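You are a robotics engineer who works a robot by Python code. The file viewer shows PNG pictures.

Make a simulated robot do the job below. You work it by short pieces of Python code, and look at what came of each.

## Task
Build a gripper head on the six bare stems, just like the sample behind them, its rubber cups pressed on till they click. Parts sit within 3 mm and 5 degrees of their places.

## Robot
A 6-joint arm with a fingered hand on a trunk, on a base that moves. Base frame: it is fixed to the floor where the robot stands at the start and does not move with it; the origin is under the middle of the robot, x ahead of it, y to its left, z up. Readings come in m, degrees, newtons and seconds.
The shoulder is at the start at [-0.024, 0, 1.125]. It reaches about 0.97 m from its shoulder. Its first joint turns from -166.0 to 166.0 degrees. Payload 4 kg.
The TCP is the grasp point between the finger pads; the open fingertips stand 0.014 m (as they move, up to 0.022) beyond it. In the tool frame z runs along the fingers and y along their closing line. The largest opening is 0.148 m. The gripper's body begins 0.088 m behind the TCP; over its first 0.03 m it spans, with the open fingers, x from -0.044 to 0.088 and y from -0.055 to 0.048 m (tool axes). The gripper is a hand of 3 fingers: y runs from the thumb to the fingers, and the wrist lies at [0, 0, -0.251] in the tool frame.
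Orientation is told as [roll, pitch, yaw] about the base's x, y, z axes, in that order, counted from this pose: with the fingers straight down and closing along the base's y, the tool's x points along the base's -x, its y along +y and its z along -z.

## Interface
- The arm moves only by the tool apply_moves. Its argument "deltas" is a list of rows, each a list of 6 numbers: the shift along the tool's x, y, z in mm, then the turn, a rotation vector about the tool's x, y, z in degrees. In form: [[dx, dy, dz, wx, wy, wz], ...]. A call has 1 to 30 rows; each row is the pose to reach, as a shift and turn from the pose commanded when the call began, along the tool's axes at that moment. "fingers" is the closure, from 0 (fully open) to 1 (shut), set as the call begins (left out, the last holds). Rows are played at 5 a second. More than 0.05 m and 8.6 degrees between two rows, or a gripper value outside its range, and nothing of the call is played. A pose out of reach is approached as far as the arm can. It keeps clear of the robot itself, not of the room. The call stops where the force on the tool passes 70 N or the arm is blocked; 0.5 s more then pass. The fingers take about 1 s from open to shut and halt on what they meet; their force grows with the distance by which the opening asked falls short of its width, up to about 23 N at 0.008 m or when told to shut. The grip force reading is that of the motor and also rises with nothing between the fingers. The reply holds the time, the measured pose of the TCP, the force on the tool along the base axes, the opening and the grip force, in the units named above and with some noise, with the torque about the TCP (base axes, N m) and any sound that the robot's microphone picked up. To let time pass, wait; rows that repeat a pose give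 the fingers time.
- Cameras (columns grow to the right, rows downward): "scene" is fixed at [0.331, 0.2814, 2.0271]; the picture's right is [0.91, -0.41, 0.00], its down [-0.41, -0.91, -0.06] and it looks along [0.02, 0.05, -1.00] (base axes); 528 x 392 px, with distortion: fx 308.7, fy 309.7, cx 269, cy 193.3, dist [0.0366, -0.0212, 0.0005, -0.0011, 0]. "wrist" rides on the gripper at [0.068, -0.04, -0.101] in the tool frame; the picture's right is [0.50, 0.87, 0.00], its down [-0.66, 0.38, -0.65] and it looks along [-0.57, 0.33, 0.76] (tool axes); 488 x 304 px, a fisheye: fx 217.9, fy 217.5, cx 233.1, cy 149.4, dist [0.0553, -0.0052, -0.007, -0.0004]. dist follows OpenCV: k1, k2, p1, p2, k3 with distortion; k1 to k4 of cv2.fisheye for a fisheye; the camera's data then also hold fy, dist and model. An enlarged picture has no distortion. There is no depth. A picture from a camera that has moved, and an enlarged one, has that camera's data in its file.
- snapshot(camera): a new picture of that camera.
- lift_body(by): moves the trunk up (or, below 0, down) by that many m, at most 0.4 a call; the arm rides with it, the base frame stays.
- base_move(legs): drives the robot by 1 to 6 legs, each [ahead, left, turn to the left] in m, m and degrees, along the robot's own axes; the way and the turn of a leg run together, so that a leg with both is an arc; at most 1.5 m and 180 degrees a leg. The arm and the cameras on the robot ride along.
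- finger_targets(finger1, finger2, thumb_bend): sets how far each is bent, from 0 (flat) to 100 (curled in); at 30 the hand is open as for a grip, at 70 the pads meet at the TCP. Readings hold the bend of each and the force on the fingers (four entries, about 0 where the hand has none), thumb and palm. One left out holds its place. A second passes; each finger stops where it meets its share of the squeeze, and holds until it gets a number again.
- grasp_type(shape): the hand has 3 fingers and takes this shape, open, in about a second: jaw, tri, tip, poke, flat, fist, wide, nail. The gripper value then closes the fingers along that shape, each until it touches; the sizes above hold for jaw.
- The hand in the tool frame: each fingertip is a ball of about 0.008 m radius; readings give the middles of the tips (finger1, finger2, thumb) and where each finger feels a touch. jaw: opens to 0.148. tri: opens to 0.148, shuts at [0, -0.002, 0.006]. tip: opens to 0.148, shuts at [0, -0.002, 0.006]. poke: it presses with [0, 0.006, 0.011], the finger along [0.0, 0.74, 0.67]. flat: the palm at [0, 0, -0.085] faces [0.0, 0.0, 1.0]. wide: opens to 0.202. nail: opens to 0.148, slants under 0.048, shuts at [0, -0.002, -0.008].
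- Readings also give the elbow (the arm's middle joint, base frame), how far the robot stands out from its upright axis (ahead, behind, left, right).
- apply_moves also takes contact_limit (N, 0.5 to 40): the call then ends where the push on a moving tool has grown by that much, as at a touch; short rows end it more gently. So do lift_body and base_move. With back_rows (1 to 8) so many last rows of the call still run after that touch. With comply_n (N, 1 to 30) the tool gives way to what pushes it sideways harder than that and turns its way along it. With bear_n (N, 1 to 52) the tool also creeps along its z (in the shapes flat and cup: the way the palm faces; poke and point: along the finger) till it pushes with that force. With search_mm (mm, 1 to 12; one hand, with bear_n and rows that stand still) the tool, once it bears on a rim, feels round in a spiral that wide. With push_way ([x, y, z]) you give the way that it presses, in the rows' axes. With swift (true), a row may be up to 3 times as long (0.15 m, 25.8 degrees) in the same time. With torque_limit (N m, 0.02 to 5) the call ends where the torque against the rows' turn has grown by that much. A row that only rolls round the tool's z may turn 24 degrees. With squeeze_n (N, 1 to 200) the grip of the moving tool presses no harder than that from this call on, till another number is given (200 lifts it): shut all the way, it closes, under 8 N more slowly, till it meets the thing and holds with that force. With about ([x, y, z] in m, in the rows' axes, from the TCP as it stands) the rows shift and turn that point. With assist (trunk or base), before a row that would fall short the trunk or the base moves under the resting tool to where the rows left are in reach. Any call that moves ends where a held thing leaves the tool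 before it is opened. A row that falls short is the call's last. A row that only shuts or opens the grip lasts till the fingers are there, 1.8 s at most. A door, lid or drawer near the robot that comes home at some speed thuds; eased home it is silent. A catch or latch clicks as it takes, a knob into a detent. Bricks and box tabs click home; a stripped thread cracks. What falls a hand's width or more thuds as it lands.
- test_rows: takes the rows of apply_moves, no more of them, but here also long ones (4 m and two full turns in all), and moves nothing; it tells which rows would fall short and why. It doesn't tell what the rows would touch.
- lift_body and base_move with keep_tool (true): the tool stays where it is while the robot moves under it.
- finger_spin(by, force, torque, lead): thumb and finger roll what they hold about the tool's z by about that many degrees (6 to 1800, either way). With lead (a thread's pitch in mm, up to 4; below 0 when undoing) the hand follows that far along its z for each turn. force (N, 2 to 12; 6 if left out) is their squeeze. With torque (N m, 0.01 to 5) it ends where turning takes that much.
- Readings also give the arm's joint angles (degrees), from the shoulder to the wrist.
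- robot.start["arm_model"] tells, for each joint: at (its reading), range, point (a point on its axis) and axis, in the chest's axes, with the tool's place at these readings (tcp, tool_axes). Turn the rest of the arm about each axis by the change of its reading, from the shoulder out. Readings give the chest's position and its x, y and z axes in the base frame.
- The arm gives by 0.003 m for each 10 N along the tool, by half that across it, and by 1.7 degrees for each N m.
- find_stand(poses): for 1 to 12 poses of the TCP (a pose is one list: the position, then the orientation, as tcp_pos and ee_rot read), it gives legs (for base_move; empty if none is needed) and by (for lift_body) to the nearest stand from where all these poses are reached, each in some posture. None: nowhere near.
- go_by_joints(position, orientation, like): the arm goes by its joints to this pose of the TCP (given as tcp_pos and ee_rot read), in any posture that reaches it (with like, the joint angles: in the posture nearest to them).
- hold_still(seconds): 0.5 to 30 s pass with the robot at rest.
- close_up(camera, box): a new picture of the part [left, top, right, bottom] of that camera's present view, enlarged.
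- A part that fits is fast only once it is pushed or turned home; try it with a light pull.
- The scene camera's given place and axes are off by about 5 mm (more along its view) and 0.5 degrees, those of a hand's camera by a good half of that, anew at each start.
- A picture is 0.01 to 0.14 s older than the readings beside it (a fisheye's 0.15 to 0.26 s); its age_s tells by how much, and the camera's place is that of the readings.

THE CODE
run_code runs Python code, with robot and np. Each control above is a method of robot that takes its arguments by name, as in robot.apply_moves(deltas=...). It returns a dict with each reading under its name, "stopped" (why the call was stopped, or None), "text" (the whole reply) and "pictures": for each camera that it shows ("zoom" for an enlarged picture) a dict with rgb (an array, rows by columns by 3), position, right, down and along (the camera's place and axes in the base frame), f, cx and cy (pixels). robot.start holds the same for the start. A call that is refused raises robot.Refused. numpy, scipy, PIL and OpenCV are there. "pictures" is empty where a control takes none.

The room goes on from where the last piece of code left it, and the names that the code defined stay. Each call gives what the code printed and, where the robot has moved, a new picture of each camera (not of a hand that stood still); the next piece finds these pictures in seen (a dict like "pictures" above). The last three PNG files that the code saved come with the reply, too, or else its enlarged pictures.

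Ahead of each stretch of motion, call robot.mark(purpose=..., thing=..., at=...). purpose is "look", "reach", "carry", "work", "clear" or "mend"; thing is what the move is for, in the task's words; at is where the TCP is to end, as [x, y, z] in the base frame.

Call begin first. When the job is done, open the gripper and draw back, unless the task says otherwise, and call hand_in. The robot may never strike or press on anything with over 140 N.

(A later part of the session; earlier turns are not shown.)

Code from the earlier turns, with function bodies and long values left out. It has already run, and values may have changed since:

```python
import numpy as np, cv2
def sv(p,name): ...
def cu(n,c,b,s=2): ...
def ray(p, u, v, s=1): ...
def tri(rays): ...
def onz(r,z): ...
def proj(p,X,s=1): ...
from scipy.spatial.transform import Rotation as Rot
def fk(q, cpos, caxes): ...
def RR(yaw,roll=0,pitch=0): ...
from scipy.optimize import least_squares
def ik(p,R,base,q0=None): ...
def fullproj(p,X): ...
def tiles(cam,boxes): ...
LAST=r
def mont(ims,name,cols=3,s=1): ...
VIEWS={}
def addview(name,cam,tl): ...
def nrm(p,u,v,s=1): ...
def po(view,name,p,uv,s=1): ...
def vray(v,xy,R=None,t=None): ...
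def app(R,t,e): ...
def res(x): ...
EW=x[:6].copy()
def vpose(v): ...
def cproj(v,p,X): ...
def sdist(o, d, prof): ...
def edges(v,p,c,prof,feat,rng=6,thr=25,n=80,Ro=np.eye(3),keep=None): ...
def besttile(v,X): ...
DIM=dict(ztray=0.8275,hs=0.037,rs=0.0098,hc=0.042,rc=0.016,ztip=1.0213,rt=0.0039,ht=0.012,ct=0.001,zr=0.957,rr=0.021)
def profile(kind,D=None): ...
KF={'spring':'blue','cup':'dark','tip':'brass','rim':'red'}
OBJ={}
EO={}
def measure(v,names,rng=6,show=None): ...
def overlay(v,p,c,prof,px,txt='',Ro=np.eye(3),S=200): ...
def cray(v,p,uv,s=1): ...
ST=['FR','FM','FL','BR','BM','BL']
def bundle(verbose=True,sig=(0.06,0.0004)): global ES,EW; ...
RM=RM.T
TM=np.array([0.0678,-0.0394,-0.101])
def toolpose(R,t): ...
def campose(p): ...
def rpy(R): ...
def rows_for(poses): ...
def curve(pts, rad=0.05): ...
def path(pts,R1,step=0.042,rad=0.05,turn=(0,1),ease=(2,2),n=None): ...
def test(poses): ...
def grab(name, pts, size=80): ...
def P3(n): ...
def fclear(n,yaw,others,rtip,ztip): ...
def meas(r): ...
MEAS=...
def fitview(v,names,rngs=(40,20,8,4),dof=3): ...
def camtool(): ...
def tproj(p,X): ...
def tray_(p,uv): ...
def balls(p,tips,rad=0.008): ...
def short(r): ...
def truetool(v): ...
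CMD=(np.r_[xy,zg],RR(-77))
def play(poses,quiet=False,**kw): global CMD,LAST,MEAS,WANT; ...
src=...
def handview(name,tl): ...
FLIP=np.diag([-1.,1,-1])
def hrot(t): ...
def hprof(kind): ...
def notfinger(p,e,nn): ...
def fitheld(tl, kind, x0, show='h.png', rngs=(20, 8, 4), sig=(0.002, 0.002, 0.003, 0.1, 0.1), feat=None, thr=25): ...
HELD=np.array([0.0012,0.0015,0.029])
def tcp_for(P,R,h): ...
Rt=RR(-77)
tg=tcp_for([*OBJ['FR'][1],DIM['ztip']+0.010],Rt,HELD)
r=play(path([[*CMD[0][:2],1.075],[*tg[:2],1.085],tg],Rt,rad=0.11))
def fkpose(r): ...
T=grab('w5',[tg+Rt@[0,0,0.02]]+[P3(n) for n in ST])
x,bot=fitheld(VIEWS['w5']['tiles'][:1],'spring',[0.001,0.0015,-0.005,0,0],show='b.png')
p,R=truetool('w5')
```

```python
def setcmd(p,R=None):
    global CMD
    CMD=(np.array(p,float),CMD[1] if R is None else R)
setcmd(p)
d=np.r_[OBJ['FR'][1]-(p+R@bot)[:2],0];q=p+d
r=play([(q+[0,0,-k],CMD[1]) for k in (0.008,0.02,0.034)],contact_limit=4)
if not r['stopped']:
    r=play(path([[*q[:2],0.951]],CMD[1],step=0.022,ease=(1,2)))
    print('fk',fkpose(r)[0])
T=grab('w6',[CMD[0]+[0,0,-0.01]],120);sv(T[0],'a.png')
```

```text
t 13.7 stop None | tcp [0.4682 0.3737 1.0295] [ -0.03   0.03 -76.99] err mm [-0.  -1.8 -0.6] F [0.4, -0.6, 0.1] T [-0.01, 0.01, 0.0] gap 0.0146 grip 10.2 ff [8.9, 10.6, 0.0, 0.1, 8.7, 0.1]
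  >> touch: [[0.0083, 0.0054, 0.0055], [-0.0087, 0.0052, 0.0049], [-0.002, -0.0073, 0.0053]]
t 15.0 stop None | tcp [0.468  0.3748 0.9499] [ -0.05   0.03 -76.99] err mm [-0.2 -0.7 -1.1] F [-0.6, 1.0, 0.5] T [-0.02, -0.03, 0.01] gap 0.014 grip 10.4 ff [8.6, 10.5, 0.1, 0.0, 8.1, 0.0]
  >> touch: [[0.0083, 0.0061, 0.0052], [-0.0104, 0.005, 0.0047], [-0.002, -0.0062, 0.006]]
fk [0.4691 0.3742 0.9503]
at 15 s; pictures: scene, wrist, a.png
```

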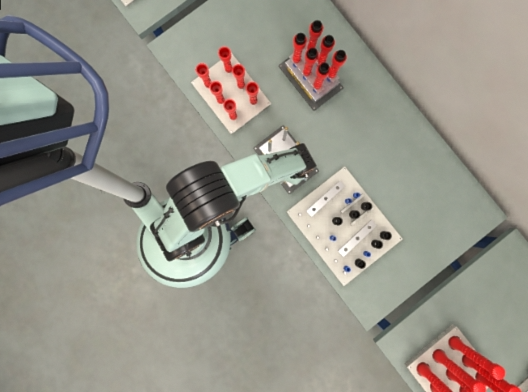

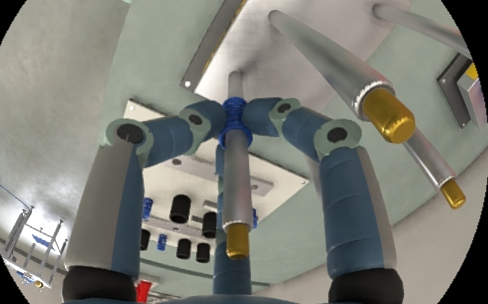

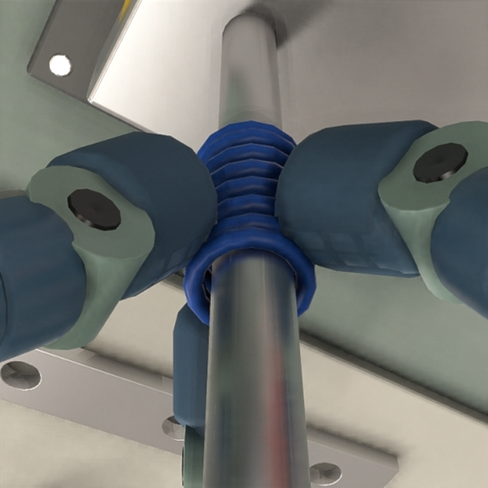

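```python
def finger_pts(gap):
    r=gap/2+0.008
    K=np.array([[r,0.006,0.008],[r+0.008,-0.005,0.0105],[r+0.016,-0.017,0.0105],[0.055+(r-0.026)*.45,-0.047,0.0105],[0.036,-0.09,0.011]])
    t=np.linspace(0,4,33);K=np.stack([np.interp(t,range(5),K[:,j]) for j in range(3)],1)
    return np.concatenate([np.stack([K[:,0]*np.cos(a),K[:,0]*np.sin(a),K[:,1],K[:,2]],1) for a in np.radians([30,150,-90])])
def cyl_d(P,c,r,z0,z1):
    a=np.linalg.norm(P[:,:2]-c,axis=1)-r;b=np.maximum(P[:,2]-z1,z0-P[:,2])
    return np.where((a>0)&(b>0),np.hypot(a,b),np.maximum(a,b))
def clear(p,R,gap,obst):
    F=finger_pts(gap);P=F[:,:3]@R.T+p
    return min((cyl_d(P,*o)-F[:,3]).min() for o in obst)
def obs(names): return [(OBJ[m][1],profile(OBJ[m][0])[0][1],DIM['ztray'],profile(OBJ[m][0])[-1][0]) for m in names]
CUPS=['c%d'%i for i in range(6)]
yaws=np.arange(-107,24,10);print('  ',yaws)
for n,oth,gap,zz in [('s1',['s2','s3','s4','s5'],.034,.862),('s2',['s3'],.034,.862),('s3',[],.034,.862),('s4',['s5'],.034,.862),('s4',['s5'],.028,.866),('s5',[],.032,.864)]:
    print(n,np.array([clear(np.r_[OBJ[n][1],zz],RR(y),gap,obs(oth+CUPS))*1000 for y in yaws]).round(0))
GC=np.array([0.0012,0.0014,0])
ZS=DIM['ztray']+DIM['hs']-0.010+0.006
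Rt=RR(-77);tg=tcp_for([*OBJ['s1'][1],ZS],Rt,GC)
robot.mark(purpose='clear',thing='first spring',at=[float(CMD[0][0]),float(CMD[0][1]),1.06])
r=play([CMD],fingers=0.76)
g=robot.snapshot(camera='wrist');sv(g['pictures']['wrist'],'a.png')
robot.mark(purpose='reach',thing='second spring',at=[float(v) for v in tg])
r=play(path([[*CMD[0][:2],1.095],[*tg[:2],1.03],tg],Rt,rad=0.05,ease=(2,3)));print('fk',fkpose(r)[0])
T=grab('w7',[P3('s1')]);x,bot=fitheld(T,'spring',[0.001,0.0015,-0.005,0,0],show='b.png',rngs=(30,12,4))
cu('c','scene',[245,125,333,190]);
```

```text
[-107  -97  -87  -77  -67  -57  -47  -37  -27  -17   -7    3   13   23]
s1 [ 2.  1.  3.  7. 13. 20. 26. 30. 23. 17. 10.  5.  2.  1.]
s2 [ -5.   0.   7.   5.   5.   4.  -2.  -8. -11. -12. -10.  -8.  -5.   0.]
s3 [-8. -8. -4.  2.  8. 15. 10.  8.  8.  5. -1. -6. -8. -8.]
s4 [ -4.  -1.  -8. -13. -15. -15. -12.  -6.  -7. -10. -11.  -9.  -4.  -1.]
s4 [ -1.  -1.  -6. -10. -11. -11.  -9.  -5.  -3.  -6.  -6.  -5.  -1.  -1.]
s5 [11. 17. 16. 10.  4. -1. -6. -9. -9. -6. -1.  5. 11. 17.]
t 16.0 stop None | tcp [0.4682 0.3747 0.9504] [ -0.01   0.02 -77.  ] err mm [-0.  -0.8 -0.6] F [-0.1, -0.3, 0.1] T [-0.02, -0.02, 0.02] gap 0.0369 grip 0.1 ff [0.0, 0.1, 0.0, 0.0, 0.0, 0.0]
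  >> mean force: [-0.32, 0.19, -0.13]
t 19.7 stop None | tcp [0.5183 0.0941 0.8624] [ -0.02   0.07 -76.97] err mm [-0.7 -2.  -0.7] F [-0.6, -0.9, 1.0] T [0.0, 0.01, -0.03] gap 0.0368 grip 0.1 ff [0.0, 0.1, 0.0, 0.0, 0.0, 0.0]
fk [0.5208 0.0939 0.8627]
spring top [ 2.76  0.74 -6.28] bottom [ 2.77  0.78 26.97] tilt [-0.07  0.02] n 160 med 0.25
at 20 s; pictures: scene, wrist, a.png, b.png, c.png
```

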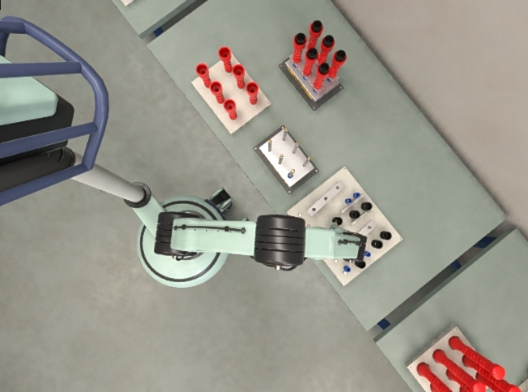

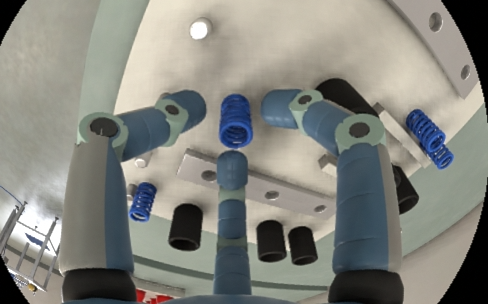

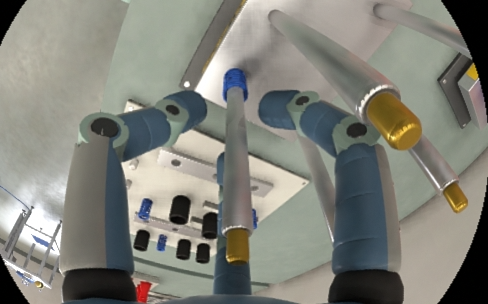

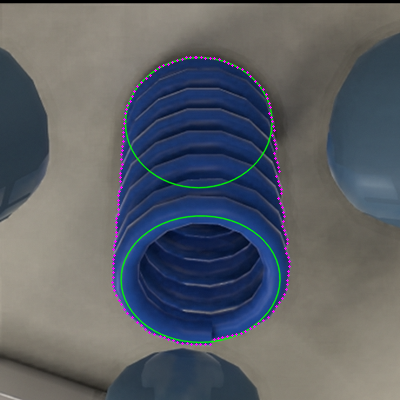

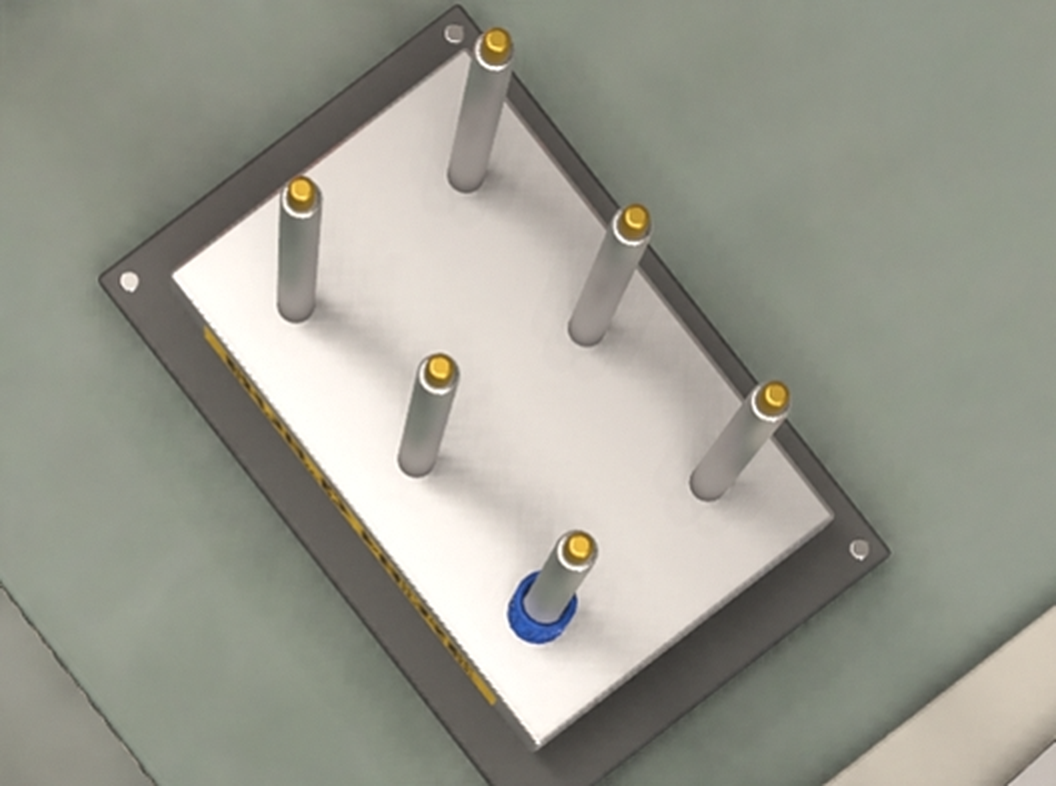

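```python
NV=[10]
def newv(): NV[0]+=1;return 'w%d'%NV[0]
def grip_at(x,sq,gc=None):
    gc=GC if gc is None else gc
    d=CMD[1]@np.r_[x[:2]-gc[:2],0]
    return play([(CMD[0]+d,CMD[1])],fingers=1.0,squeeze_n=sq)
def locate(names,extra=(),show='a.png',rngs=(25,10,4)):
    v=newv();T=grab(v,list(extra)+[P3(n) for n in names])
    VIEWS[v]['e']=np.zeros(6)
    fitview(v,names,rngs=rngs);measure(v,names,rng=4,show=show)
    p,R=truetool(v);print(' true',p,rpy(R).round(2),'vs cmd',((p-CMD[0])*1000).round(1),'vs fk',((p-fkpose(LAST)[0])*1000).round(1),'seen',[n for n in names if (v,n) in EO])
    return v,T,p,R
def spring_carry(st,yaw,label):
    Rt=RR(yaw);tg=tcp_for([*OBJ[st][1],DIM['ztip']+0.010],Rt,np.array([0.0013,0.0014,0.027]))
    robot.mark(purpose='carry',thing=label,at=[float(tg[0]),float(tg[1]),0.95])
    a=CMD[0];u=np.r_[tg[:2]-a[:2],0];u/=np.linalg.norm(u)
    pts=[[*a[:2],0.96],np.r_[a[:2],1.085]+u*0.10,[*tg[:2],1.085],tg]
    play(path(pts,Rt,rad=0.07,turn=(0.12,0.92)))
    v,T,p,R=locate([st]+[n for n in ST if n!=st],extra=[tg+Rt@[0,0,0.015]])
    x,bot=fitheld(T[:1],'spring',[0.0013,0.0014,-0.007,0,0],show='b.png')
    d=np.r_[OBJ[st][1]-(p+R@bot)[:2],0];print(' correction mm',(d*1000).round(1),'height over tip',((p+R@bot)[2]-DIM['ztip']).round(4))
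    setcmd(p);return p+d,(p+R@bot)[2]-DIM['ztip']
def spring_in(q,h):
    r=play([(q+[0,0,-k],CMD[1]) for k in (h*.6,h+0.006,h+0.018)],contact_limit=4)
    if r['stopped']: return False
    r=play(path([[*q[:2],0.949]],CMD[1],step=0.024,ease=(1,2)))
    return not r['stopped']
def release_to(prev,label,tg,Rt,f_open,zup=1.095,zmid=1.03,wait=1):
    robot.mark(purpose='clear',thing=prev,at=[float(CMD[0][0]),float(CMD[0][1]),zup])
    play([CMD]*wait,fingers=f_open)
    robot.mark(purpose='reach',thing=label,at=[float(v) for v in tg])
    a=CMD[0];u=np.r_[tg[:2]-a[:2],0];L=np.linalg.norm(u);u/=L
    pts=[[*a[:2],zup],np.r_[tg[:2],zup-0.01]-u*0.07,[*tg[:2],tg[2]+0.10],tg]
    return play(path(pts,Rt,rad=0.05,ease=(2,3),turn=(0.3,0.8)))
grip_at(x,7)
q,h=spring_carry('FM',-77,'second spring onto the front middle stem')
```

```text
t 20.4 stop None | tcp [0.519  0.0961 0.8616] [  0.07   0.01 -77.05] err mm [ 1.  -1.4 -1.5] F [-0.4, 0.6, 0.5] T [0.02, 0.02, 0.01] gap 0.0214 grip 0.2 ff [0.0, 0.0, 0.0, 0.1, 0.1, 0.0]
t 23.7 stop None | tcp [0.4544 0.437  1.0639] [ -0.    -0.05 -77.02] err mm [0.3 0.8 2.2] F [-0.4, 0.9, -0.5] T [-0.02, -0.01, -0.01] gap 0.0143 grip 4.6 ff [4.7, 3.9, 0.0, 0.1, 3.2, 0.0]
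  >> touch: [[0.0102, 0.0062, 0.0047], [-0.0063, 0.005, 0.0059], [0.0018, -0.0063, 0.0062]]
w11 [-0.24  0.    0.  ] base shift mm [ 0.98 -1.31  0.44] med 0.32
 true [0.4549 0.4365 1.0641] [  0.12  -0.21 -77.05] vs cmd [0.7 0.4 2.5] vs fk [-0.4  0.3 -0.4] seen ['FM', 'FR', 'FL', 'BR', 'BL']
spring top [ 4.13  1.9  -7.61] bottom [ 3.71  1.76 25.63] tilt [ 0.24 -0.71] n 92 med 0.25
 correction mm [-0.6 -2.7  0. ] height over tip 0.0138
at 24 s; pictures: scene, wrist, a.png, b.png
```

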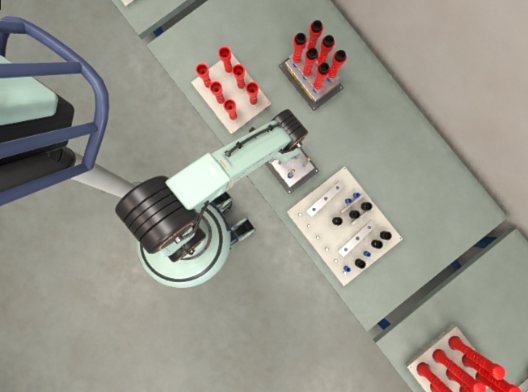

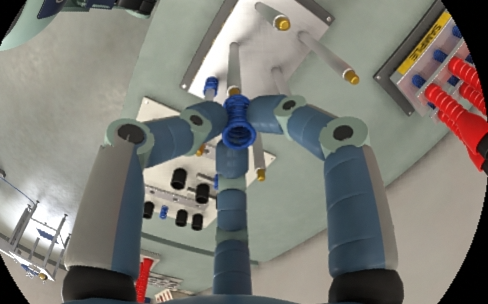

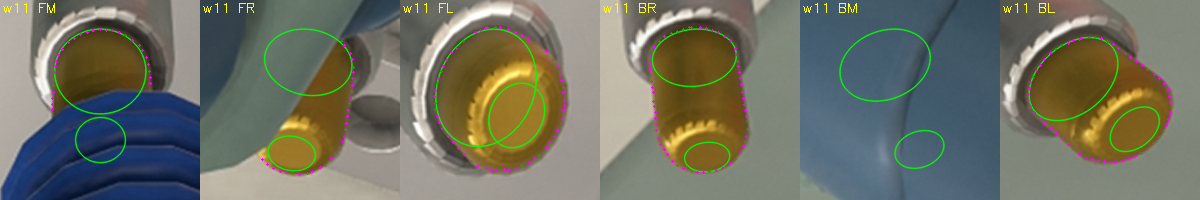

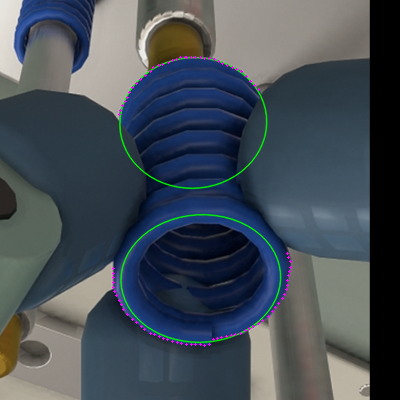

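```python
def grip_at(x,sq,gc=None):
    gc=GC if gc is None else gc
    d=CMD[1]@np.r_[x[:2]-gc[:2],0]
    P=(CMD[0]+d,CMD[1])
    r=play([P]*4,fingers=1.0,squeeze_n=sq) if np.linalg.norm(d)>0.0012 else play([CMD],fingers=1.0,squeeze_n=sq)
    return r
def look_spring(n):
    T=grab(newv(),[P3(n)]);return fitheld(T,'spring',[0.001,0.0015,-0.005,0,0],show='b.png',rngs=(30,12,4))[0]
ok=spring_in(q,h)
if ok:
    Rt=RR(-82);tg=tcp_for([*OBJ['s2'][1],ZS+0.001],Rt,GC)+[0,0.001,0]
    r=release_to('second spring','third spring',tg,Rt,0.78);print('fk',fkpose(r)[0])
    x=look_spring('s2');cu('c','scene',[245,125,333,190],1);
```

```text
t 25.5 stop None | tcp [0.4547 0.4319 1.0301] [ -0.04   0.05 -76.99] err mm [ 0.5 -1.9 -2.2] F [0.0, 0.6, -0.4] T [0.01, 0.01, 0.0] gap 0.0146 grip 5.5 ff [4.9, 3.8, 0.1, 0.0, 3.4, 0.0]
  >> touch: [[0.0101, 0.0051, 0.0047], [-0.0075, 0.0053, 0.0055], [0.0017, -0.0054, 0.0065]]
t 27.0 stop None | tcp [0.4549 0.4329 0.9475] [ -0.     0.01 -76.96] err mm [ 0.6 -0.9 -1.5] F [-1.0, 0.9, -0.8] T [0.01, 0.01, 0.03] gap 0.0154 grip 5.0 ff [5.3, 3.3, 0.0, 0.1, 3.7, 0.0]
  >> touch: [[0.0115, 0.0057, 0.0045], [-0.0069, 0.0049, 0.0055], [0.0026, -0.0068, 0.0047]]
t 28.0 stop None | tcp [0.4549 0.4329 0.9475] [  0.06   0.01 -76.96] err mm [ 0.7 -0.9 -1.5] F [0.4, 0.3, 1.0] T [0.01, 0.0, -0.03] gap 0.0337 grip 0.0 ff [0.0, 0.0, 0.0, 0.0, 0.0, 0.1]
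  >> mean force: [-0.01, 0.2, -0.1]
t 31.7 stop None | tcp [0.6312 0.1992 0.8621] [  0.06  -0.08 -82.05] err mm [-1.1 -0.4 -1.9] F [-0.1, 0.0, 0.1] T [0.02, -0.01, 0.04] gap 0.0334 grip 0.1 ff [0.0, 0.0, 0.0, 0.0, 0.0, 0.1]
fk [0.6325 0.1985 0.8623]
spring top [ 0.95  1.01 -5.93] bottom [ 0.65  1.16 27.31] tilt [-0.26 -0.52] n 155 med 0.22
at 32 s; pictures: scene, wrist, b.png, c.png
```

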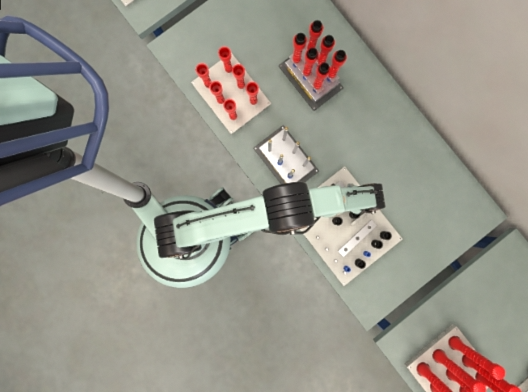

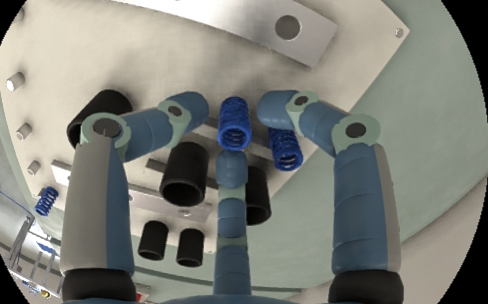

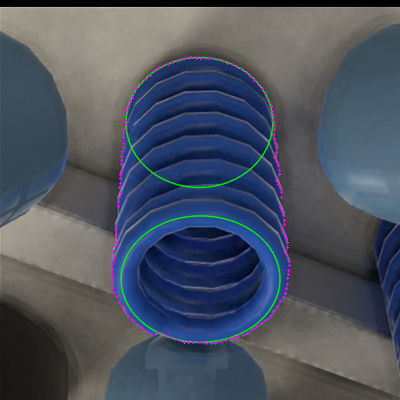

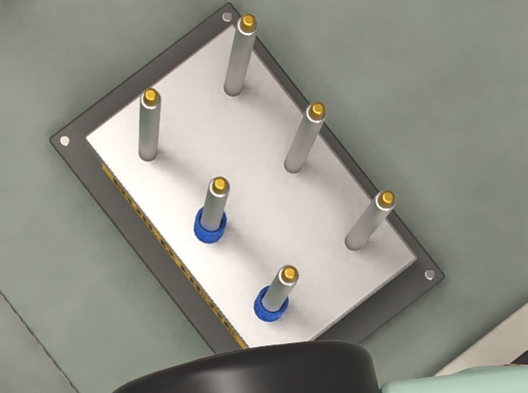

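```python
r=grip_at(x,8)
if r['grip_force']>3:
    q,h=spring_carry('FL',-77,'third spring onto the front left stem')
```

```text
t 33.0 stop None | tcp [0.6316 0.1992 0.8625] [  0.12  -0.08 -82.05] err mm [-0.7 -0.4 -1.5] F [-0.1, -0.1, 0.4] T [0.02, 0.0, -0.01] gap 0.0156 grip 8.2 ff [5.6, 5.4, 0.0, 0.0, 4.8, 0.0]
  >> mean force: [0.1, -0.22, 0.35] / touch: [[0.0099, 0.0048, 0.0058], [-0.0073, 0.0048, 0.0064], [0.0023, -0.0081, 0.0059]]
t 36.3 stop None | tcp [0.4399 0.4957 1.0591] [  0.29   0.08 -76.91] err mm [-0.4 -0.8 -2.6] F [0.2, 0.3, -1.1] T [0.01, -0.02, 0.0] gap 0.0156 grip 8.3 ff [7.7, 6.2, 0.1, 0.0, 5.8, 0.0]
  >> touch: [[0.0098, 0.0046, 0.0044], [-0.0064, 0.0057, 0.0054], [0.0019, -0.0082, 0.0053]]
w13 [-0.   -0.51  0.14] base shift mm [1.   0.15 0.71] med 0.47
 true [0.4401 0.4957 1.06  ] [  0.03  -0.09 -77.36] vs cmd [-0.2 -0.8 -1.6] vs fk [-0.8  0.4 -0.4] seen ['FL', 'FR', 'FM', 'BM']
spring top [ 4.12  0.23 -7.04] bottom [ 3.14  0.3  26.19] tilt [-0.11 -1.69] n 92 med 0.2
 correction mm [ 1.6 -0.7  0. ] height over tip 0.0092
at 36 s; pictures: scene, wrist, a.png, b.png
```

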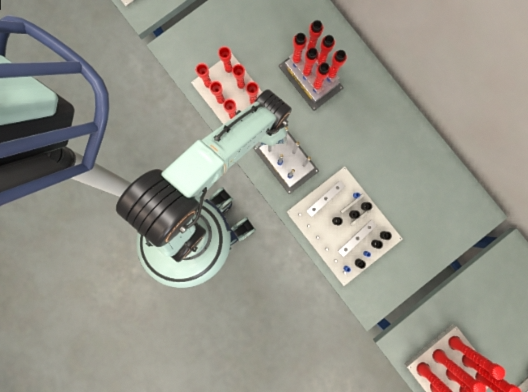

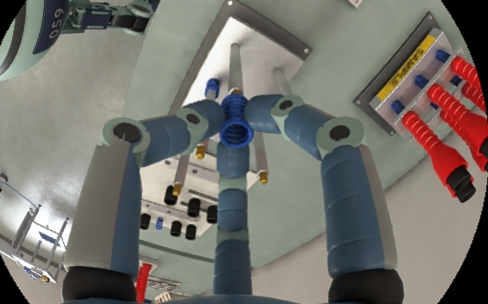

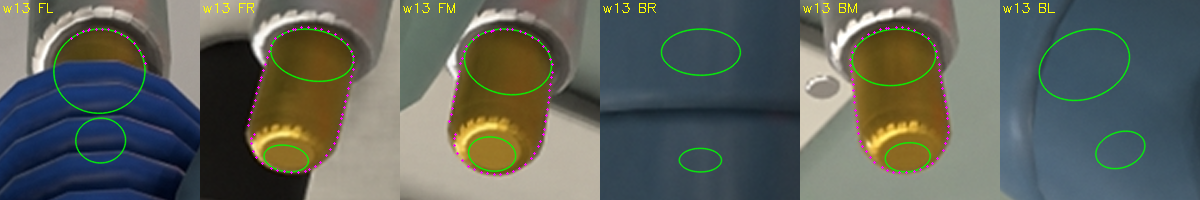

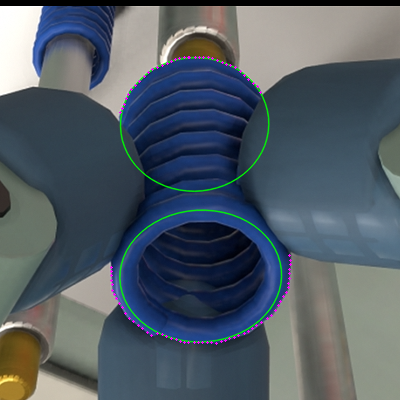

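```python
def fitview(v,names,rngs=(40,20,8,4),sg=(0.1,0.0015),quiet=False):
    for rng in rngs:
        measure(v,names,rng=rng)
        ks=[n for n in names if (v,n) in EO]
        Rb,tb=app(VIEWS[v]['R'],VIEWS[v]['t'],EW);fs=max(1,rng/6)
        def f(e):
            R,t=app(Rb,tb,e)
            r=np.concatenate([sdist(t-np.r_[OBJ[n][1],0],np.c_[EO[(v,n)],np.ones(len(EO[(v,n)]))]@R.T,profile(OBJ[n][0])) for n in ks])/0.0002/fs
            return np.r_[np.sign(r)*np.sqrt(np.log1p(r*r))*0.5,e[:3]/np.radians(sg[0]),e[3:]/sg[1]]
        s=least_squares(f,VIEWS[v].get('e',np.zeros(6))+1e-7,x_scale=0.001);VIEWS[v]['e']=s.x
    if not quiet: print(v,np.degrees(s.x[:3]).round(2),'base shift mm',(Rb@s.x[3:]*1000).round(2),'med',np.median(np.abs(s.fun)).round(2))
VIEWS['w13']['e']=np.zeros(6);fitview('w13',['FL','FR','FM','BM'],rngs=(20,8,4));p,R=truetool('w13');print(p,rpy(R))
mid=np.array([0.0035,0.0003,0.015]);d=np.r_[OBJ['FL'][1]-(p+R@mid)[:2],0];print(d);setcmd(p)
ok=spring_in(p+d,0.009)
if ok:
    Rt=RR(-30);tg=tcp_for([*OBJ['s3'][1],ZS+0.002],Rt,GC)+[0.0005,0.001,0]
    r=release_to('third spring','fourth spring',tg,Rt,0.78);print('fk',fkpose(r)[0])
    x=look_spring('s3');cu('c','scene',[245,125,333,190],1);
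```

```text
w13 [-0.04 -0.15  0.14] base shift mm [-0.13 -0.6   0.74] med 0.35
[0.4396 0.4954 1.0601] [  0.2932   0.0112 -77.1224]
[ 0.0022 -0.0008  0.    ]
t 37.7 stop None | tcp [0.4428 0.4948 1.0316] [  0.28   0.21 -76.93] err mm [ 1.1  0.2 -1.5] F [-1.4, 0.6, 0.2] T [-0.01, 0.05, -0.02] gap 0.0156 grip 8.1 ff [7.4, 6.3, 0.0, 0.1, 5.7, 0.1]
  >> touch: [[0.0103, 0.0048, 0.0045], [-0.0069, 0.0051, 0.0054], [0.001, -0.0076, 0.0044]]
t 39.2 stop None | tcp [0.4422 0.4956 0.9481] [  0.25   0.2  -76.97] err mm [ 0.5  1.  -0.9] F [-0.8, -0.7, -1.2] T [-0.02, 0.02, 0.0] gap 0.0159 grip 6.6 ff [8.1, 6.0, 0.0, 0.1, 6.0, 0.0]
  >> touch: [[0.01, 0.005, 0.0046], [-0.0073, 0.0048, 0.0052], [0.002, -0.0081, 0.0044]]
t 40.2 stop None | tcp [0.4425 0.4957 0.9479] [  0.26   0.21 -76.91] err mm [ 0.7  1.  -1.1] F [0.3, -0.1, -0.3] T [0.01, 0.01, -0.02] gap 0.0344 grip 0.1 ff [0.0, 0.0, 0.1, 0.0, 0.0, 0.1]
  >> mean force: [-0.14, -0.23, 0.08]
t 44.2 stop None | tcp [0.6731 0.2053 0.8644] [  0.1    0.02 -30.26] err mm [ 0.4 -0.5 -0.6] F [-0.3, -0.2, -0.4] T [0.01, -0.02, -0.01] gap 0.0353 grip 0.0 ff [0.0, 0.1, 0.1, 0.0, 0.0, 0.0]
fk [0.6737 0.2053 0.8645]
spring top [ 2.26 -1.52 -3.28] bottom [ 2.14 -1.57 29.96] tilt [ 0.07 -0.2 ] n 141 med 0.15
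at 44 s; pictures: scene, wrist, b.png, c.png
```

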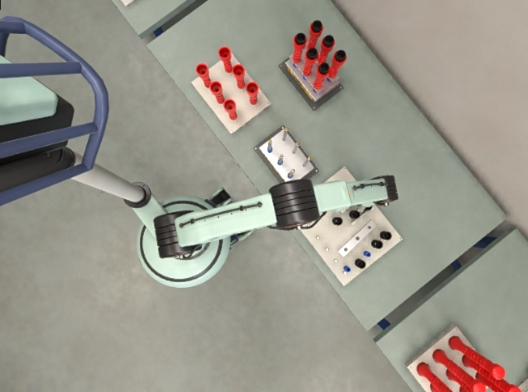

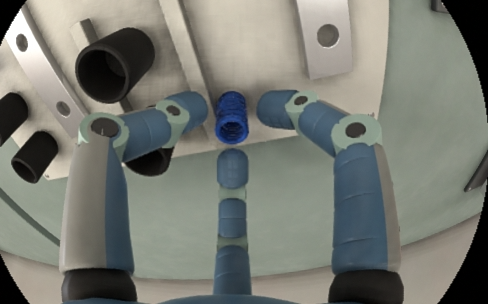

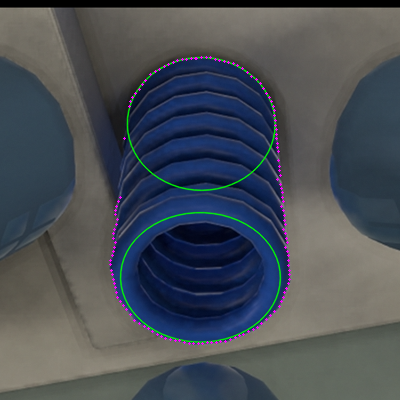

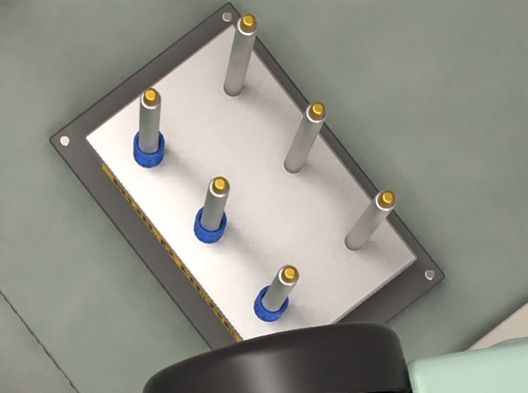

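```python
v,T,p,R=locate(['s3','c1','c3','c4'],show='c.png')
for k in [k for k in EO if k in [('w11','FR')]]: EO.pop(k)
bundle(sig=(0.1,0.0008))
for n in ST+['s3','s4','s5']: print(n,OBJ[n][1])
x=fitheld(T[:1],'spring',[0.001,0.0015,-0.005,0,0],show=None,rngs=(30,12,4))[0]
GC=np.array([0.002,0.001,0])
r=grip_at(x,8)
if r['grip_force']>3:
    q,h=spring_carry('BL',-17,'fourth spring onto the back left stem')
```

```text
w15 [-0.01  0.14  0.17] base shift mm [ 1.36  0.09 -0.19] med 0.31
 true [0.6744 0.2068 0.8636] [  0.19   0.15 -30.25] vs cmd [ 1.8  1.  -1.5] vs fk [ 0.7  1.5 -0.9] seen ['s3', 'c1', 'c3', 'c4']
cost 162.4 4235
EW [ 0.0267  0.0984 -0.1766] [0.3386 3.3377 2.6937] sd [0.06 0.09 0.1 ] [0.6 1.7 2. ]
ES [0.4305 0.3247 0.2444] [ 0.9736 -4.3453  1.7814]
w0 [-0.07 -0.02  0.07] [2.77 0.6  1.2 ]
w1 [0.01 0.06 0.11] [ 0.31 -0.31 -0.13]
w2 [ 0.1  -0.07 -0.1 ] [ 0.4  -0.65 -0.94]
w3b [ 0.03 -0.   -0.04] [-1.01  0.38  0.27]
w5 [ 0.    0.03 -0.12] [ 0.55 -1.    0.2 ]
w11 [-0.1   0.01 -0.04] [-0.05  1.33  0.51]
w13 [-0.04 -0.14  0.09] [-0.23  0.12 -0.45]
w15 [0.01 0.12 0.07] [-0.    0.34  0.71]
{'ztray': 0.8329, 'hs': 0.0342, 'rs': 0.0095, 'hc': 0.0404, 'rc': 0.0159, 'ztip': 1.0248, 'rt': 0.0038, 'ht': 0.0116, 'ct': 0.0019, 'zr': 0.9579, 'rr': 0.0222}
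bad {('s', 'FR'): np.float64(1.6)}
FR [0.4692 0.3775]
FM [0.4553 0.4378]
FL [0.4413 0.4982]
BR [0.5354 0.3925]
BM [0.5217 0.453 ]
BL [0.5078 0.5135]
s3 [0.6715 0.2063]
s4 [ 0.6109 -0.0087]
s5 [ 0.5188 -0.0268]
spring top [ 1.68 -1.4  -3.55] bottom [ 1.58 -1.42 29.66] tilt [ 0.04 -0.18] n 142 med 0.15
t 45.5 stop None | tcp [0.6724 0.2041 0.8637] [  0.15  -0.01 -30.33] err mm [ 0.7  0.5 -1.3] F [-0.1, 0.1, -0.3] T [-0.04, 0.02, -0.01] gap 0.0151 grip 7.9 ff [5.2, 4.9, 0.0, 0.1, 5.1, 0.1]
  >> mean force: [-0.09, -0.37, 0.18] / touch: [[0.0107, 0.0038, 0.0059], [-0.0069, 0.004, 0.0064], [0.0003, -0.0086, 0.0061]]
t 48.8 stop None | tcp [0.5079 0.5124 1.059 ] [ -0.03  -0.09 -17.04] err mm [-0.7  0.7 -2.7] F [-0.1, -0.3, -0.6] T [-0.03, 0.03, 0.0] gap 0.0163 grip 7.8 ff [6.8, 6.4, 0.0, 0.0, 6.7, 0.1]
  >> touch: [[0.0101, 0.0039, 0.0065], [-0.0067, 0.0039, 0.0058], [-0.0006, -0.0092, 0.0053]]
w16 [-0.08  0.16 -0.07] base shift mm [ 1.12  1.22 -0.43] med 0.28
 true [0.509  0.515  1.0592] [  0.04  -0.12 -16.93] vs cmd [ 0.3  3.2 -2.5] vs fk [-0.9  2.7 -0.6] seen ['FR', 'FM', 'FL', 'BR', 'BM']
spring top [ 2.83 -0.75 -4.65] bottom [ 2.5  -0.81 28.56] tilt [ 0.11 -0.56] n 93 med 0.17
 correction mm [ 1.4 -1.4  0. ] height over tip 0.0059
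at 49 s; pictures: scene, wrist, c.png, a.png, b.png
```

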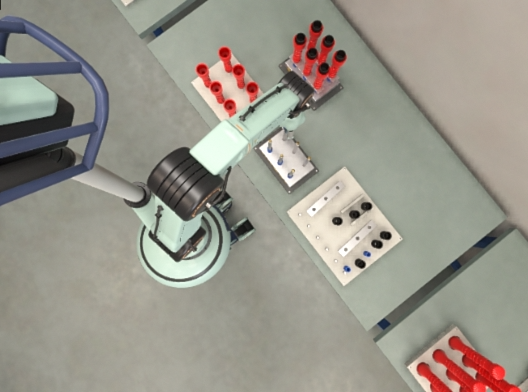

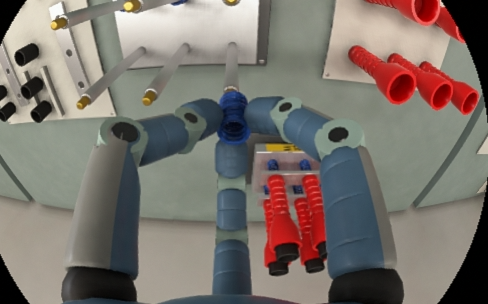

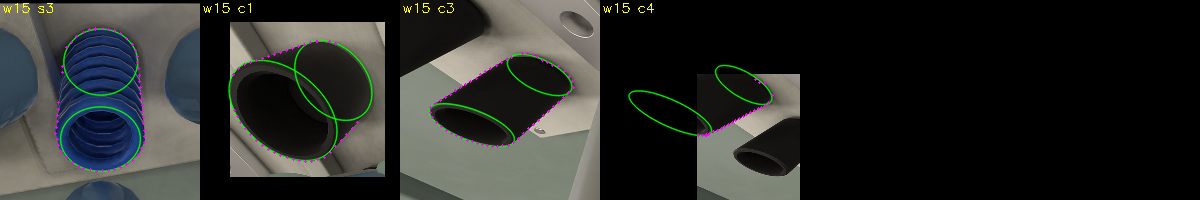

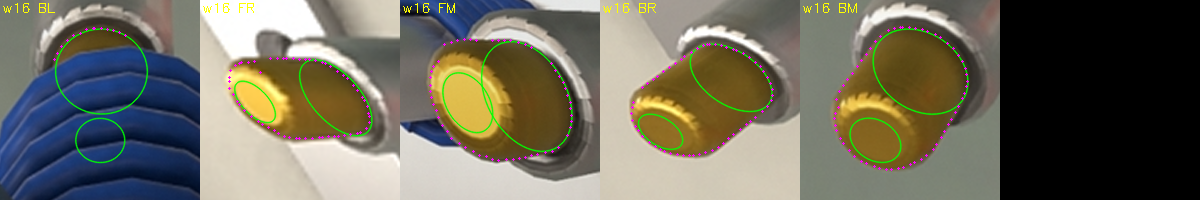

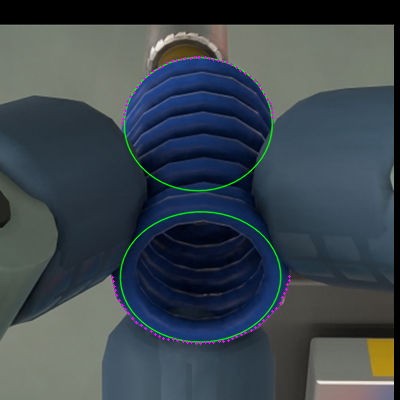

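```python
def spring_in(q,h,zend=0.951):
    r=play([(q+[0,0,-k],CMD[1]) for k in (h*.4,h+0.006,h+0.018)],contact_limit=4)
    if r['stopped']: return False
    r=play(path([[*q[:2],zend]],CMD[1],step=0.024,ease=(1,2)))
    return not r['stopped']
ok=spring_in(q,h,0.953)
ob=obs(['s5']+CUPS)
for gap in (.026,.029):
  for zz in (.865,.867):
    best=max(((clear(np.r_[OBJ['s4'][1]+[dx,dy],zz],RR(y),gap,ob)*1000,y,dx,dy) for y in range(0,36,2) for dx in (-.002,-.001,0,.001,.002) for dy in (-.002,-.001,0,.001,.002)))
    b0=max(((clear(np.r_[OBJ['s4'][1],zz],RR(y),gap,ob)*1000,y) for y in range(-40,36,1)))
    print(gap,zz,best,b0)
```

```text
t 50.2 stop None | tcp [0.5114 0.5101 1.0367] [ -0.07  -0.1  -17.09] err mm [ 1.  -3.4  1.4] F [-0.6, 0.3, -0.1] T [0.0, -0.04, -0.03] gap 0.0165 grip 8.5 ff [7.5, 5.9, 0.0, 0.0, 7.2, 0.0]
  >> touch: [[0.01, 0.0041, 0.0051], [-0.0073, 0.0042, 0.0044], [0.0012, -0.0088, 0.0052]]
t 51.6 stop None | tcp [0.5103 0.5095 0.9559] [  0.03   0.   -16.96] err mm [-0.1 -4.   2.9] F [0.1, 1.5, -0.3] T [0.05, 0.0, 0.0] gap 0.0167 grip 8.1 ff [7.6, 6.1, 0.0, 0.0, 6.3, 0.0]
  >> touch: [[0.0102, 0.0031, 0.0047], [-0.0059, 0.0047, 0.0045], [0.0006, -0.0088, 0.0046]]
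0.026 0.865 (np.float64(3.209302373077703), 18, -0.002, 0.002) (np.float64(1.4346766229941261), 18)
0.026 0.867 (np.float64(3.4316693202565816), 18, -0.001, 0.002) (np.float64(2.0191171478717207), 18)
0.029 0.865 (np.float64(3.169673499815598), 18, -0.002, 0.002) (np.float64(1.145195216837397), 19)
0.029 0.867 (np.float64(3.189482289104321), 18, -0.002, 0.002) (np.float64(1.3385209863377452), 18)
at 52 s; pictures: scene, wrist
```

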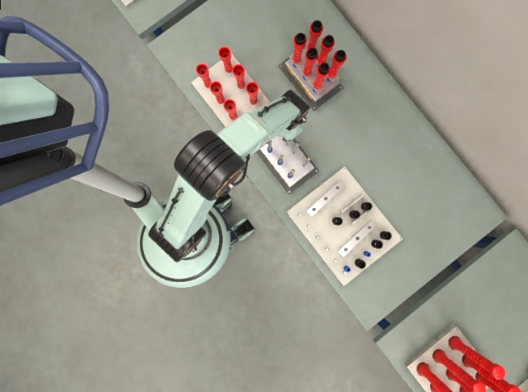

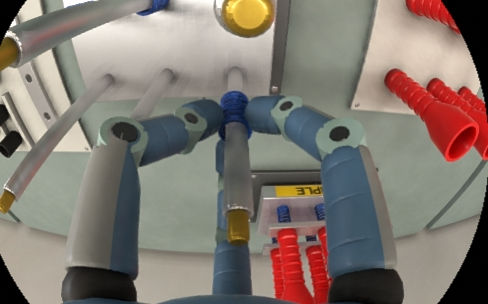

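```python
v,T,p,R=locate(['BL','BM','FM','BR'],show='c.png',rngs=(60,30,10,4))
setcmd(CMD[0]+[0.0004,-0.0025,0.002])   # take out most of the offset put in at the hover
Rt=RR(18);tg5=tcp_for([*(OBJ['s4'][1]+[-0.0005,0.001]),0.866],Rt,np.array([0.001,0.0005,0]))
r=release_to('fourth spring','fifth spring',tg5+[0,0,0.028],Rt,0.80);print(r['joint angles'])
v,T,p,R=locate(['s4','c3','c4','c5','s5','c1'],show='a.png')
cu('b','scene',[245,125,333,190],1);
```

```text
w17 [-0.01 -0.01 -0.03] base shift mm [0.8  2.34 0.81] med 0.33
 true [0.5108 0.5118 0.9561] [  0.05  -0.02 -16.91] vs cmd [ 0.4 -1.7  3.1] vs fk [-1.1  2.5  0. ] seen ['BL', 'BR']
t 52.7 stop None | tcp [0.5103 0.5093 0.9563] [  0.04  -0.01 -16.96] err mm [-0.5 -1.7  1.3] F [-1.4, -0.1, -0.5] T [-0.01, 0.02, 0.0] gap 0.0307 grip 0.0 ff [0.0, 0.0, 0.0, 0.1, 0.0, 0.0]
  >> mean force: [0.17, 0.6, -0.03]
t 57.2 stop None | tcp [ 0.6136 -0.0093  0.8911] [ 0.2   0.05 17.71] err mm [ 2.  -1.4 -2.9] F [-0.3, -0.3, -0.1] T [-0.03, 0.01, 0.02] gap 0.0303 grip 0.1 ff [0.1, 0.0, 0.0, 0.0, 0.1, 0.0]
[46.6, 50.5, 0.0, 68.3, 6.8, 56.3, -144.6]
w18 [-0.05  0.11  0.05] base shift mm [-1.06  2.56  2.11] med 0.32
 true [ 0.6123 -0.0065  0.8928] [ 0.32  0.11 17.76] vs cmd [ 0.8  1.4 -1.2] vs fk [-2.2  3.  -0.2] seen ['s4', 'c3', 'c4', 'c5', 'c1']
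at 57 s; pictures: scene, wrist, c.png, a.png, b.png
```

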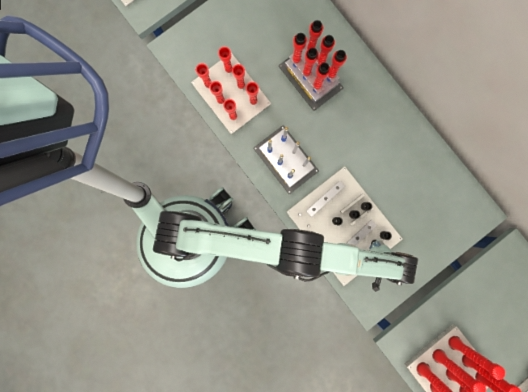

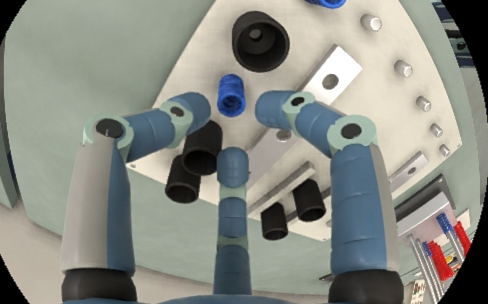

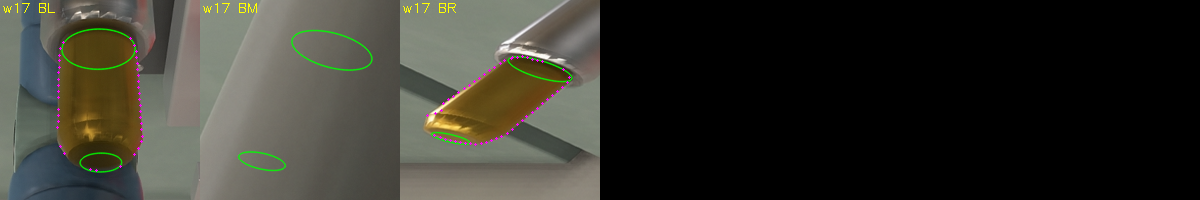

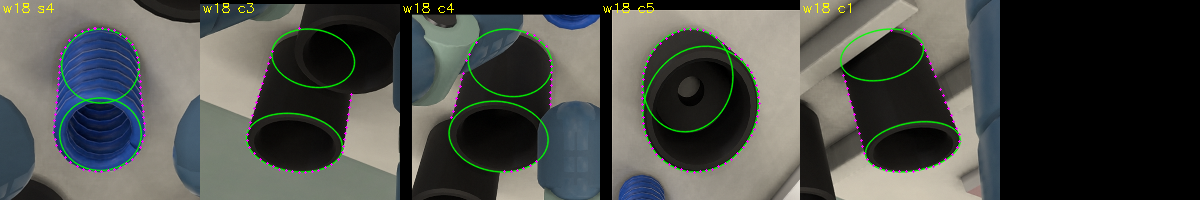

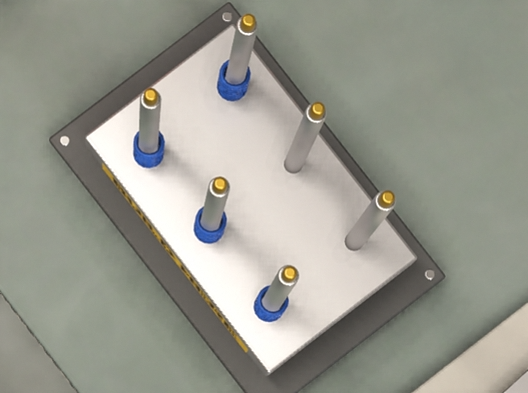

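```python
EO.pop(('w17','BR'),None);EO.pop(('w17','BL'),None)
for n in ST: EO.pop(('s',n),None) if n=='FR' else None
bundle(sig=(0.1,0.0007))
print(camtool()[1])
for n in OBJ: print(n,OBJ[n][1])
for v in ['w5','w11','w13','w15','w16','w18']: print(v,truetool(v)[0],rpy(truetool(v)[1]).round(2))
print(fkpose(LAST)[0],MEAS[0],CMD[0])
```

```text
cost 197.4 4720
EW [ 0.0188  0.1945 -0.2122] [0.2828 4.0246 3.2813] sd [0.05 0.07 0.07] [0.4 1.7 2. ]
ES [0.4236 0.3089 0.1836] [ 1.9955 -4.0493  0.2248]
w0 [-0.04 -0.06  0.07] [1.25 0.1  0.34]
w1 [0.04 0.01 0.12] [-0.27 -0.75 -0.87]
w2 [ 0.13 -0.11 -0.11] [ 0.38 -0.68 -0.5 ]
w3b [ 0.05 -0.02 -0.04] [-1.03  0.23  0.71]
w5 [ 0.04  0.01 -0.12] [ 0.56 -1.14  0.14]
w11 [-0.1  -0.02 -0.04] [0.02 1.03 0.33]
w13 [-0.03 -0.17  0.1 ] [-0.24 -0.23 -0.63]
w15 [0.04 0.09 0.1 ] [-0.66  0.21  1.1 ]
w16 [-0.09  0.15 -0.06] [0.49 0.39 0.76]
w18 [-0.07  0.08  0.03] [ 0.75  1.15 -0.87]
{'ztray': 0.8321, 'hs': 0.0343, 'rs': 0.0095, 'hc': 0.0405, 'rc': 0.0159, 'ztip': 1.0245, 'rt': 0.0038, 'ht': 0.0116, 'ct': 0.0019, 'zr': 0.9575, 'rr': 0.0223}
bad {('w13', 'FL'): np.float64(1.3), ('w16', 'FR'): np.float64(1.3)}
[ 0.0634 -0.0366 -0.1012]
s0 [0.5006 0.1552]
s1 [0.521  0.0964]
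s2 [0.6345 0.199 ]
s3 [0.6728 0.2057]
s4 [ 0.6124 -0.01  ]
s5 [ 0.52  -0.028]
c0 [0.563  0.1481]
c1 [0.6327 0.1432]
c2 [0.6876 0.1523]
c3 [0.7049 0.0239]
c4 [0.6611 0.0084]
c5 [ 0.5722 -0.0299]
r0 [0.372  0.6864]
r1 [0.3539 0.7647]
r2 [0.3359 0.8429]
r3 [0.4699 0.7089]
r4 [0.4518 0.787 ]
r5 [0.4337 0.8653]
FR [0.4698 0.3769]
FM [0.4558 0.4373]
FL [0.4419 0.4979]
BR [0.5362 0.3922]
BM [0.5224 0.4527]
BL [0.5084 0.5133]
w5 [0.4671 0.3762 1.0636] [  0.01  -0.12 -76.99]
w11 [0.4544 0.4373 1.064 ] [  0.01  -0.11 -77.03]
w13 [0.4391 0.4963 1.0597] [  0.25   0.   -77.1 ]
w15 [0.6739 0.2059 0.863 ] [  0.1    0.15 -30.23]
w16 [0.5085 0.5144 1.0594] [  0.04  -0.13 -16.94]
w18 [ 0.6131 -0.0083  0.8921] [ 0.3   0.07 17.76]
[ 0.6145 -0.0095  0.893 ] [ 0.6136 -0.0093  0.8911] [ 0.6115 -0.0079  0.894 ]
at 57 s; pictures: none, as the robot has not moved
```

```python
p,R=truetool('w18');setcmd(p)
GC=np.array([0.001,0.0002,0])
tg5=tcp_for([*(OBJ['s4'][1]+[-0.0007,0.001]),0.8655],RR(18),np.array([0.0005,0,0]));print(tg5-p,clear(tg5,RR(18),0.03,obs(['s5']+CUPS)))
r=play([(tg5+[0,0,k],RR(18.2)) for k in (0.018,0.007,0)],contact_limit=3)
x=look_spring('s4')
```

```text
[-0.001  -0.0005 -0.0266] 0.0012090137843433595
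t 58.9 stop None | tcp [ 0.611  -0.0099  0.8671] [ 0.19  0.02 18.21] err mm [-1.1 -1.1  1.6] F [-0.1, 0.6, -0.1] T [0.04, -0.01, -0.02] gap 0.0303 grip 0.1 ff [0.0, 0.1, 0.0, 0.1, 0.0, 0.0]
spring top [-1.2  -0.01 -1.27] bottom [-0.88 -0.39 32.03] tilt [0.65 0.55] n 158 med 0.18
at 59 s; pictures: scene, wrist, b.png
```

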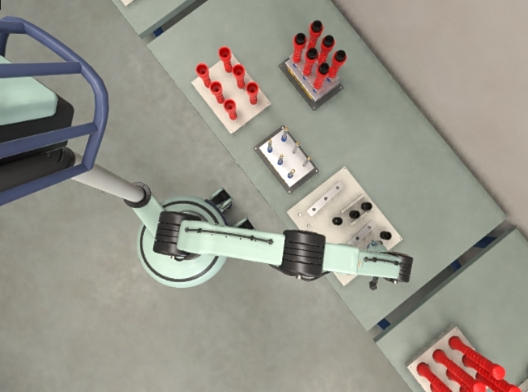

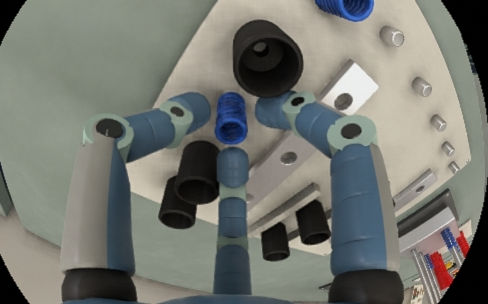

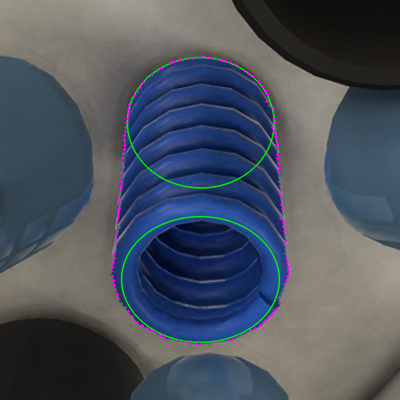

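```python
def spring_carry(st,yaw,label,hb=0.028):
    Rt=RR(yaw);tg=tcp_for([*OBJ[st][1],DIM['ztip']+0.012],Rt,np.array([0.001,0.0002,hb]))
    robot.mark(purpose='carry',thing=label,at=[float(tg[0]),float(tg[1]),0.953])
    a=CMD[0];u=np.r_[tg[:2]-a[:2],0];u/=np.linalg.norm(u)
    pts=[[*a[:2],0.97],np.r_[a[:2],1.088]+u*0.12,[*tg[:2],1.088],tg]
    play(path(pts,Rt,rad=0.07,turn=(0.15,0.92),ease=(2,3)))
    v,T,p,R=locate([st]+[n for n in ST if n!=st],extra=[tg+Rt@[0,0,0.015]])
    x,bot=fitheld(T[:1],'spring',[0.001,0.0002,hb-0.034,0,0],show='b.png')
    m=bot*0.7+x[:3]*0.3
    d=np.r_[OBJ[st][1]-(p+R@m)[:2],0];print(' correction mm',(d*1000).round(1),'height over tip',((p+R@bot)[2]-DIM['ztip']).round(4))
    setcmd(p);return p+d,(p+R@bot)[2]-DIM['ztip']
r=play([CMD],fingers=1.0,squeeze_n=8)
if r['grip_force']>3:
    q,h=spring_carry('BM',-17,'fifth spring onto the back middle stem',hb=0.031)
```

```text
t 60.0 stop None | tcp [ 0.611  -0.0099  0.867 ] [ 0.2   0.02 18.21] err mm [-1.2 -1.1  1.5] F [0.0, -0.5, 1.1] T [0.0, 0.01, 0.02] gap 0.015 grip 8.3 ff [5.8, 6.6, 0.1, 0.0, 5.9, 0.0]
  >> mean force: [0.0, -0.01, 0.22] / touch: [[0.0065, 0.0055, 0.0065], [-0.0088, 0.0047, 0.005], [-0.0006, -0.0091, 0.0052]]
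t 63.9 stop None | tcp [0.5207 0.451  1.0684] [  0.01   0.17 -17.06] err mm [-2.5 -1.3  0.9] F [-0.2, 0.2, 0.7] T [0.02, 0.02, -0.02] gap 0.0148 grip 8.0 ff [6.5, 8.2, 0.0, 0.1, 6.6, 0.1]
  >> touch: [[0.006, 0.005, 0.0061], [-0.0093, 0.0046, 0.0058], [-0.0015, -0.0091, 0.0047]]
w20 [-0.03  0.02  0.03] base shift mm [1.28 0.47 1.51] med 0.18
 true [0.5216 0.452  1.0701] [ -0.04   0.22 -17.03] vs cmd [-1.7 -0.2  2.6] vs fk [-0.9  1.8  1. ] seen ['BM', 'FR', 'FM', 'FL', 'BR', 'BL']
spring top [-1.2   0.71 -2.55] bottom [-0.4  -0.05 30.74] tilt [1.32 1.37] n 74 med 0.17
 correction mm [0.2 0.7 0. ] height over tip 0.0149
at 64 s; pictures: scene, wrist, a.png, b.png
```

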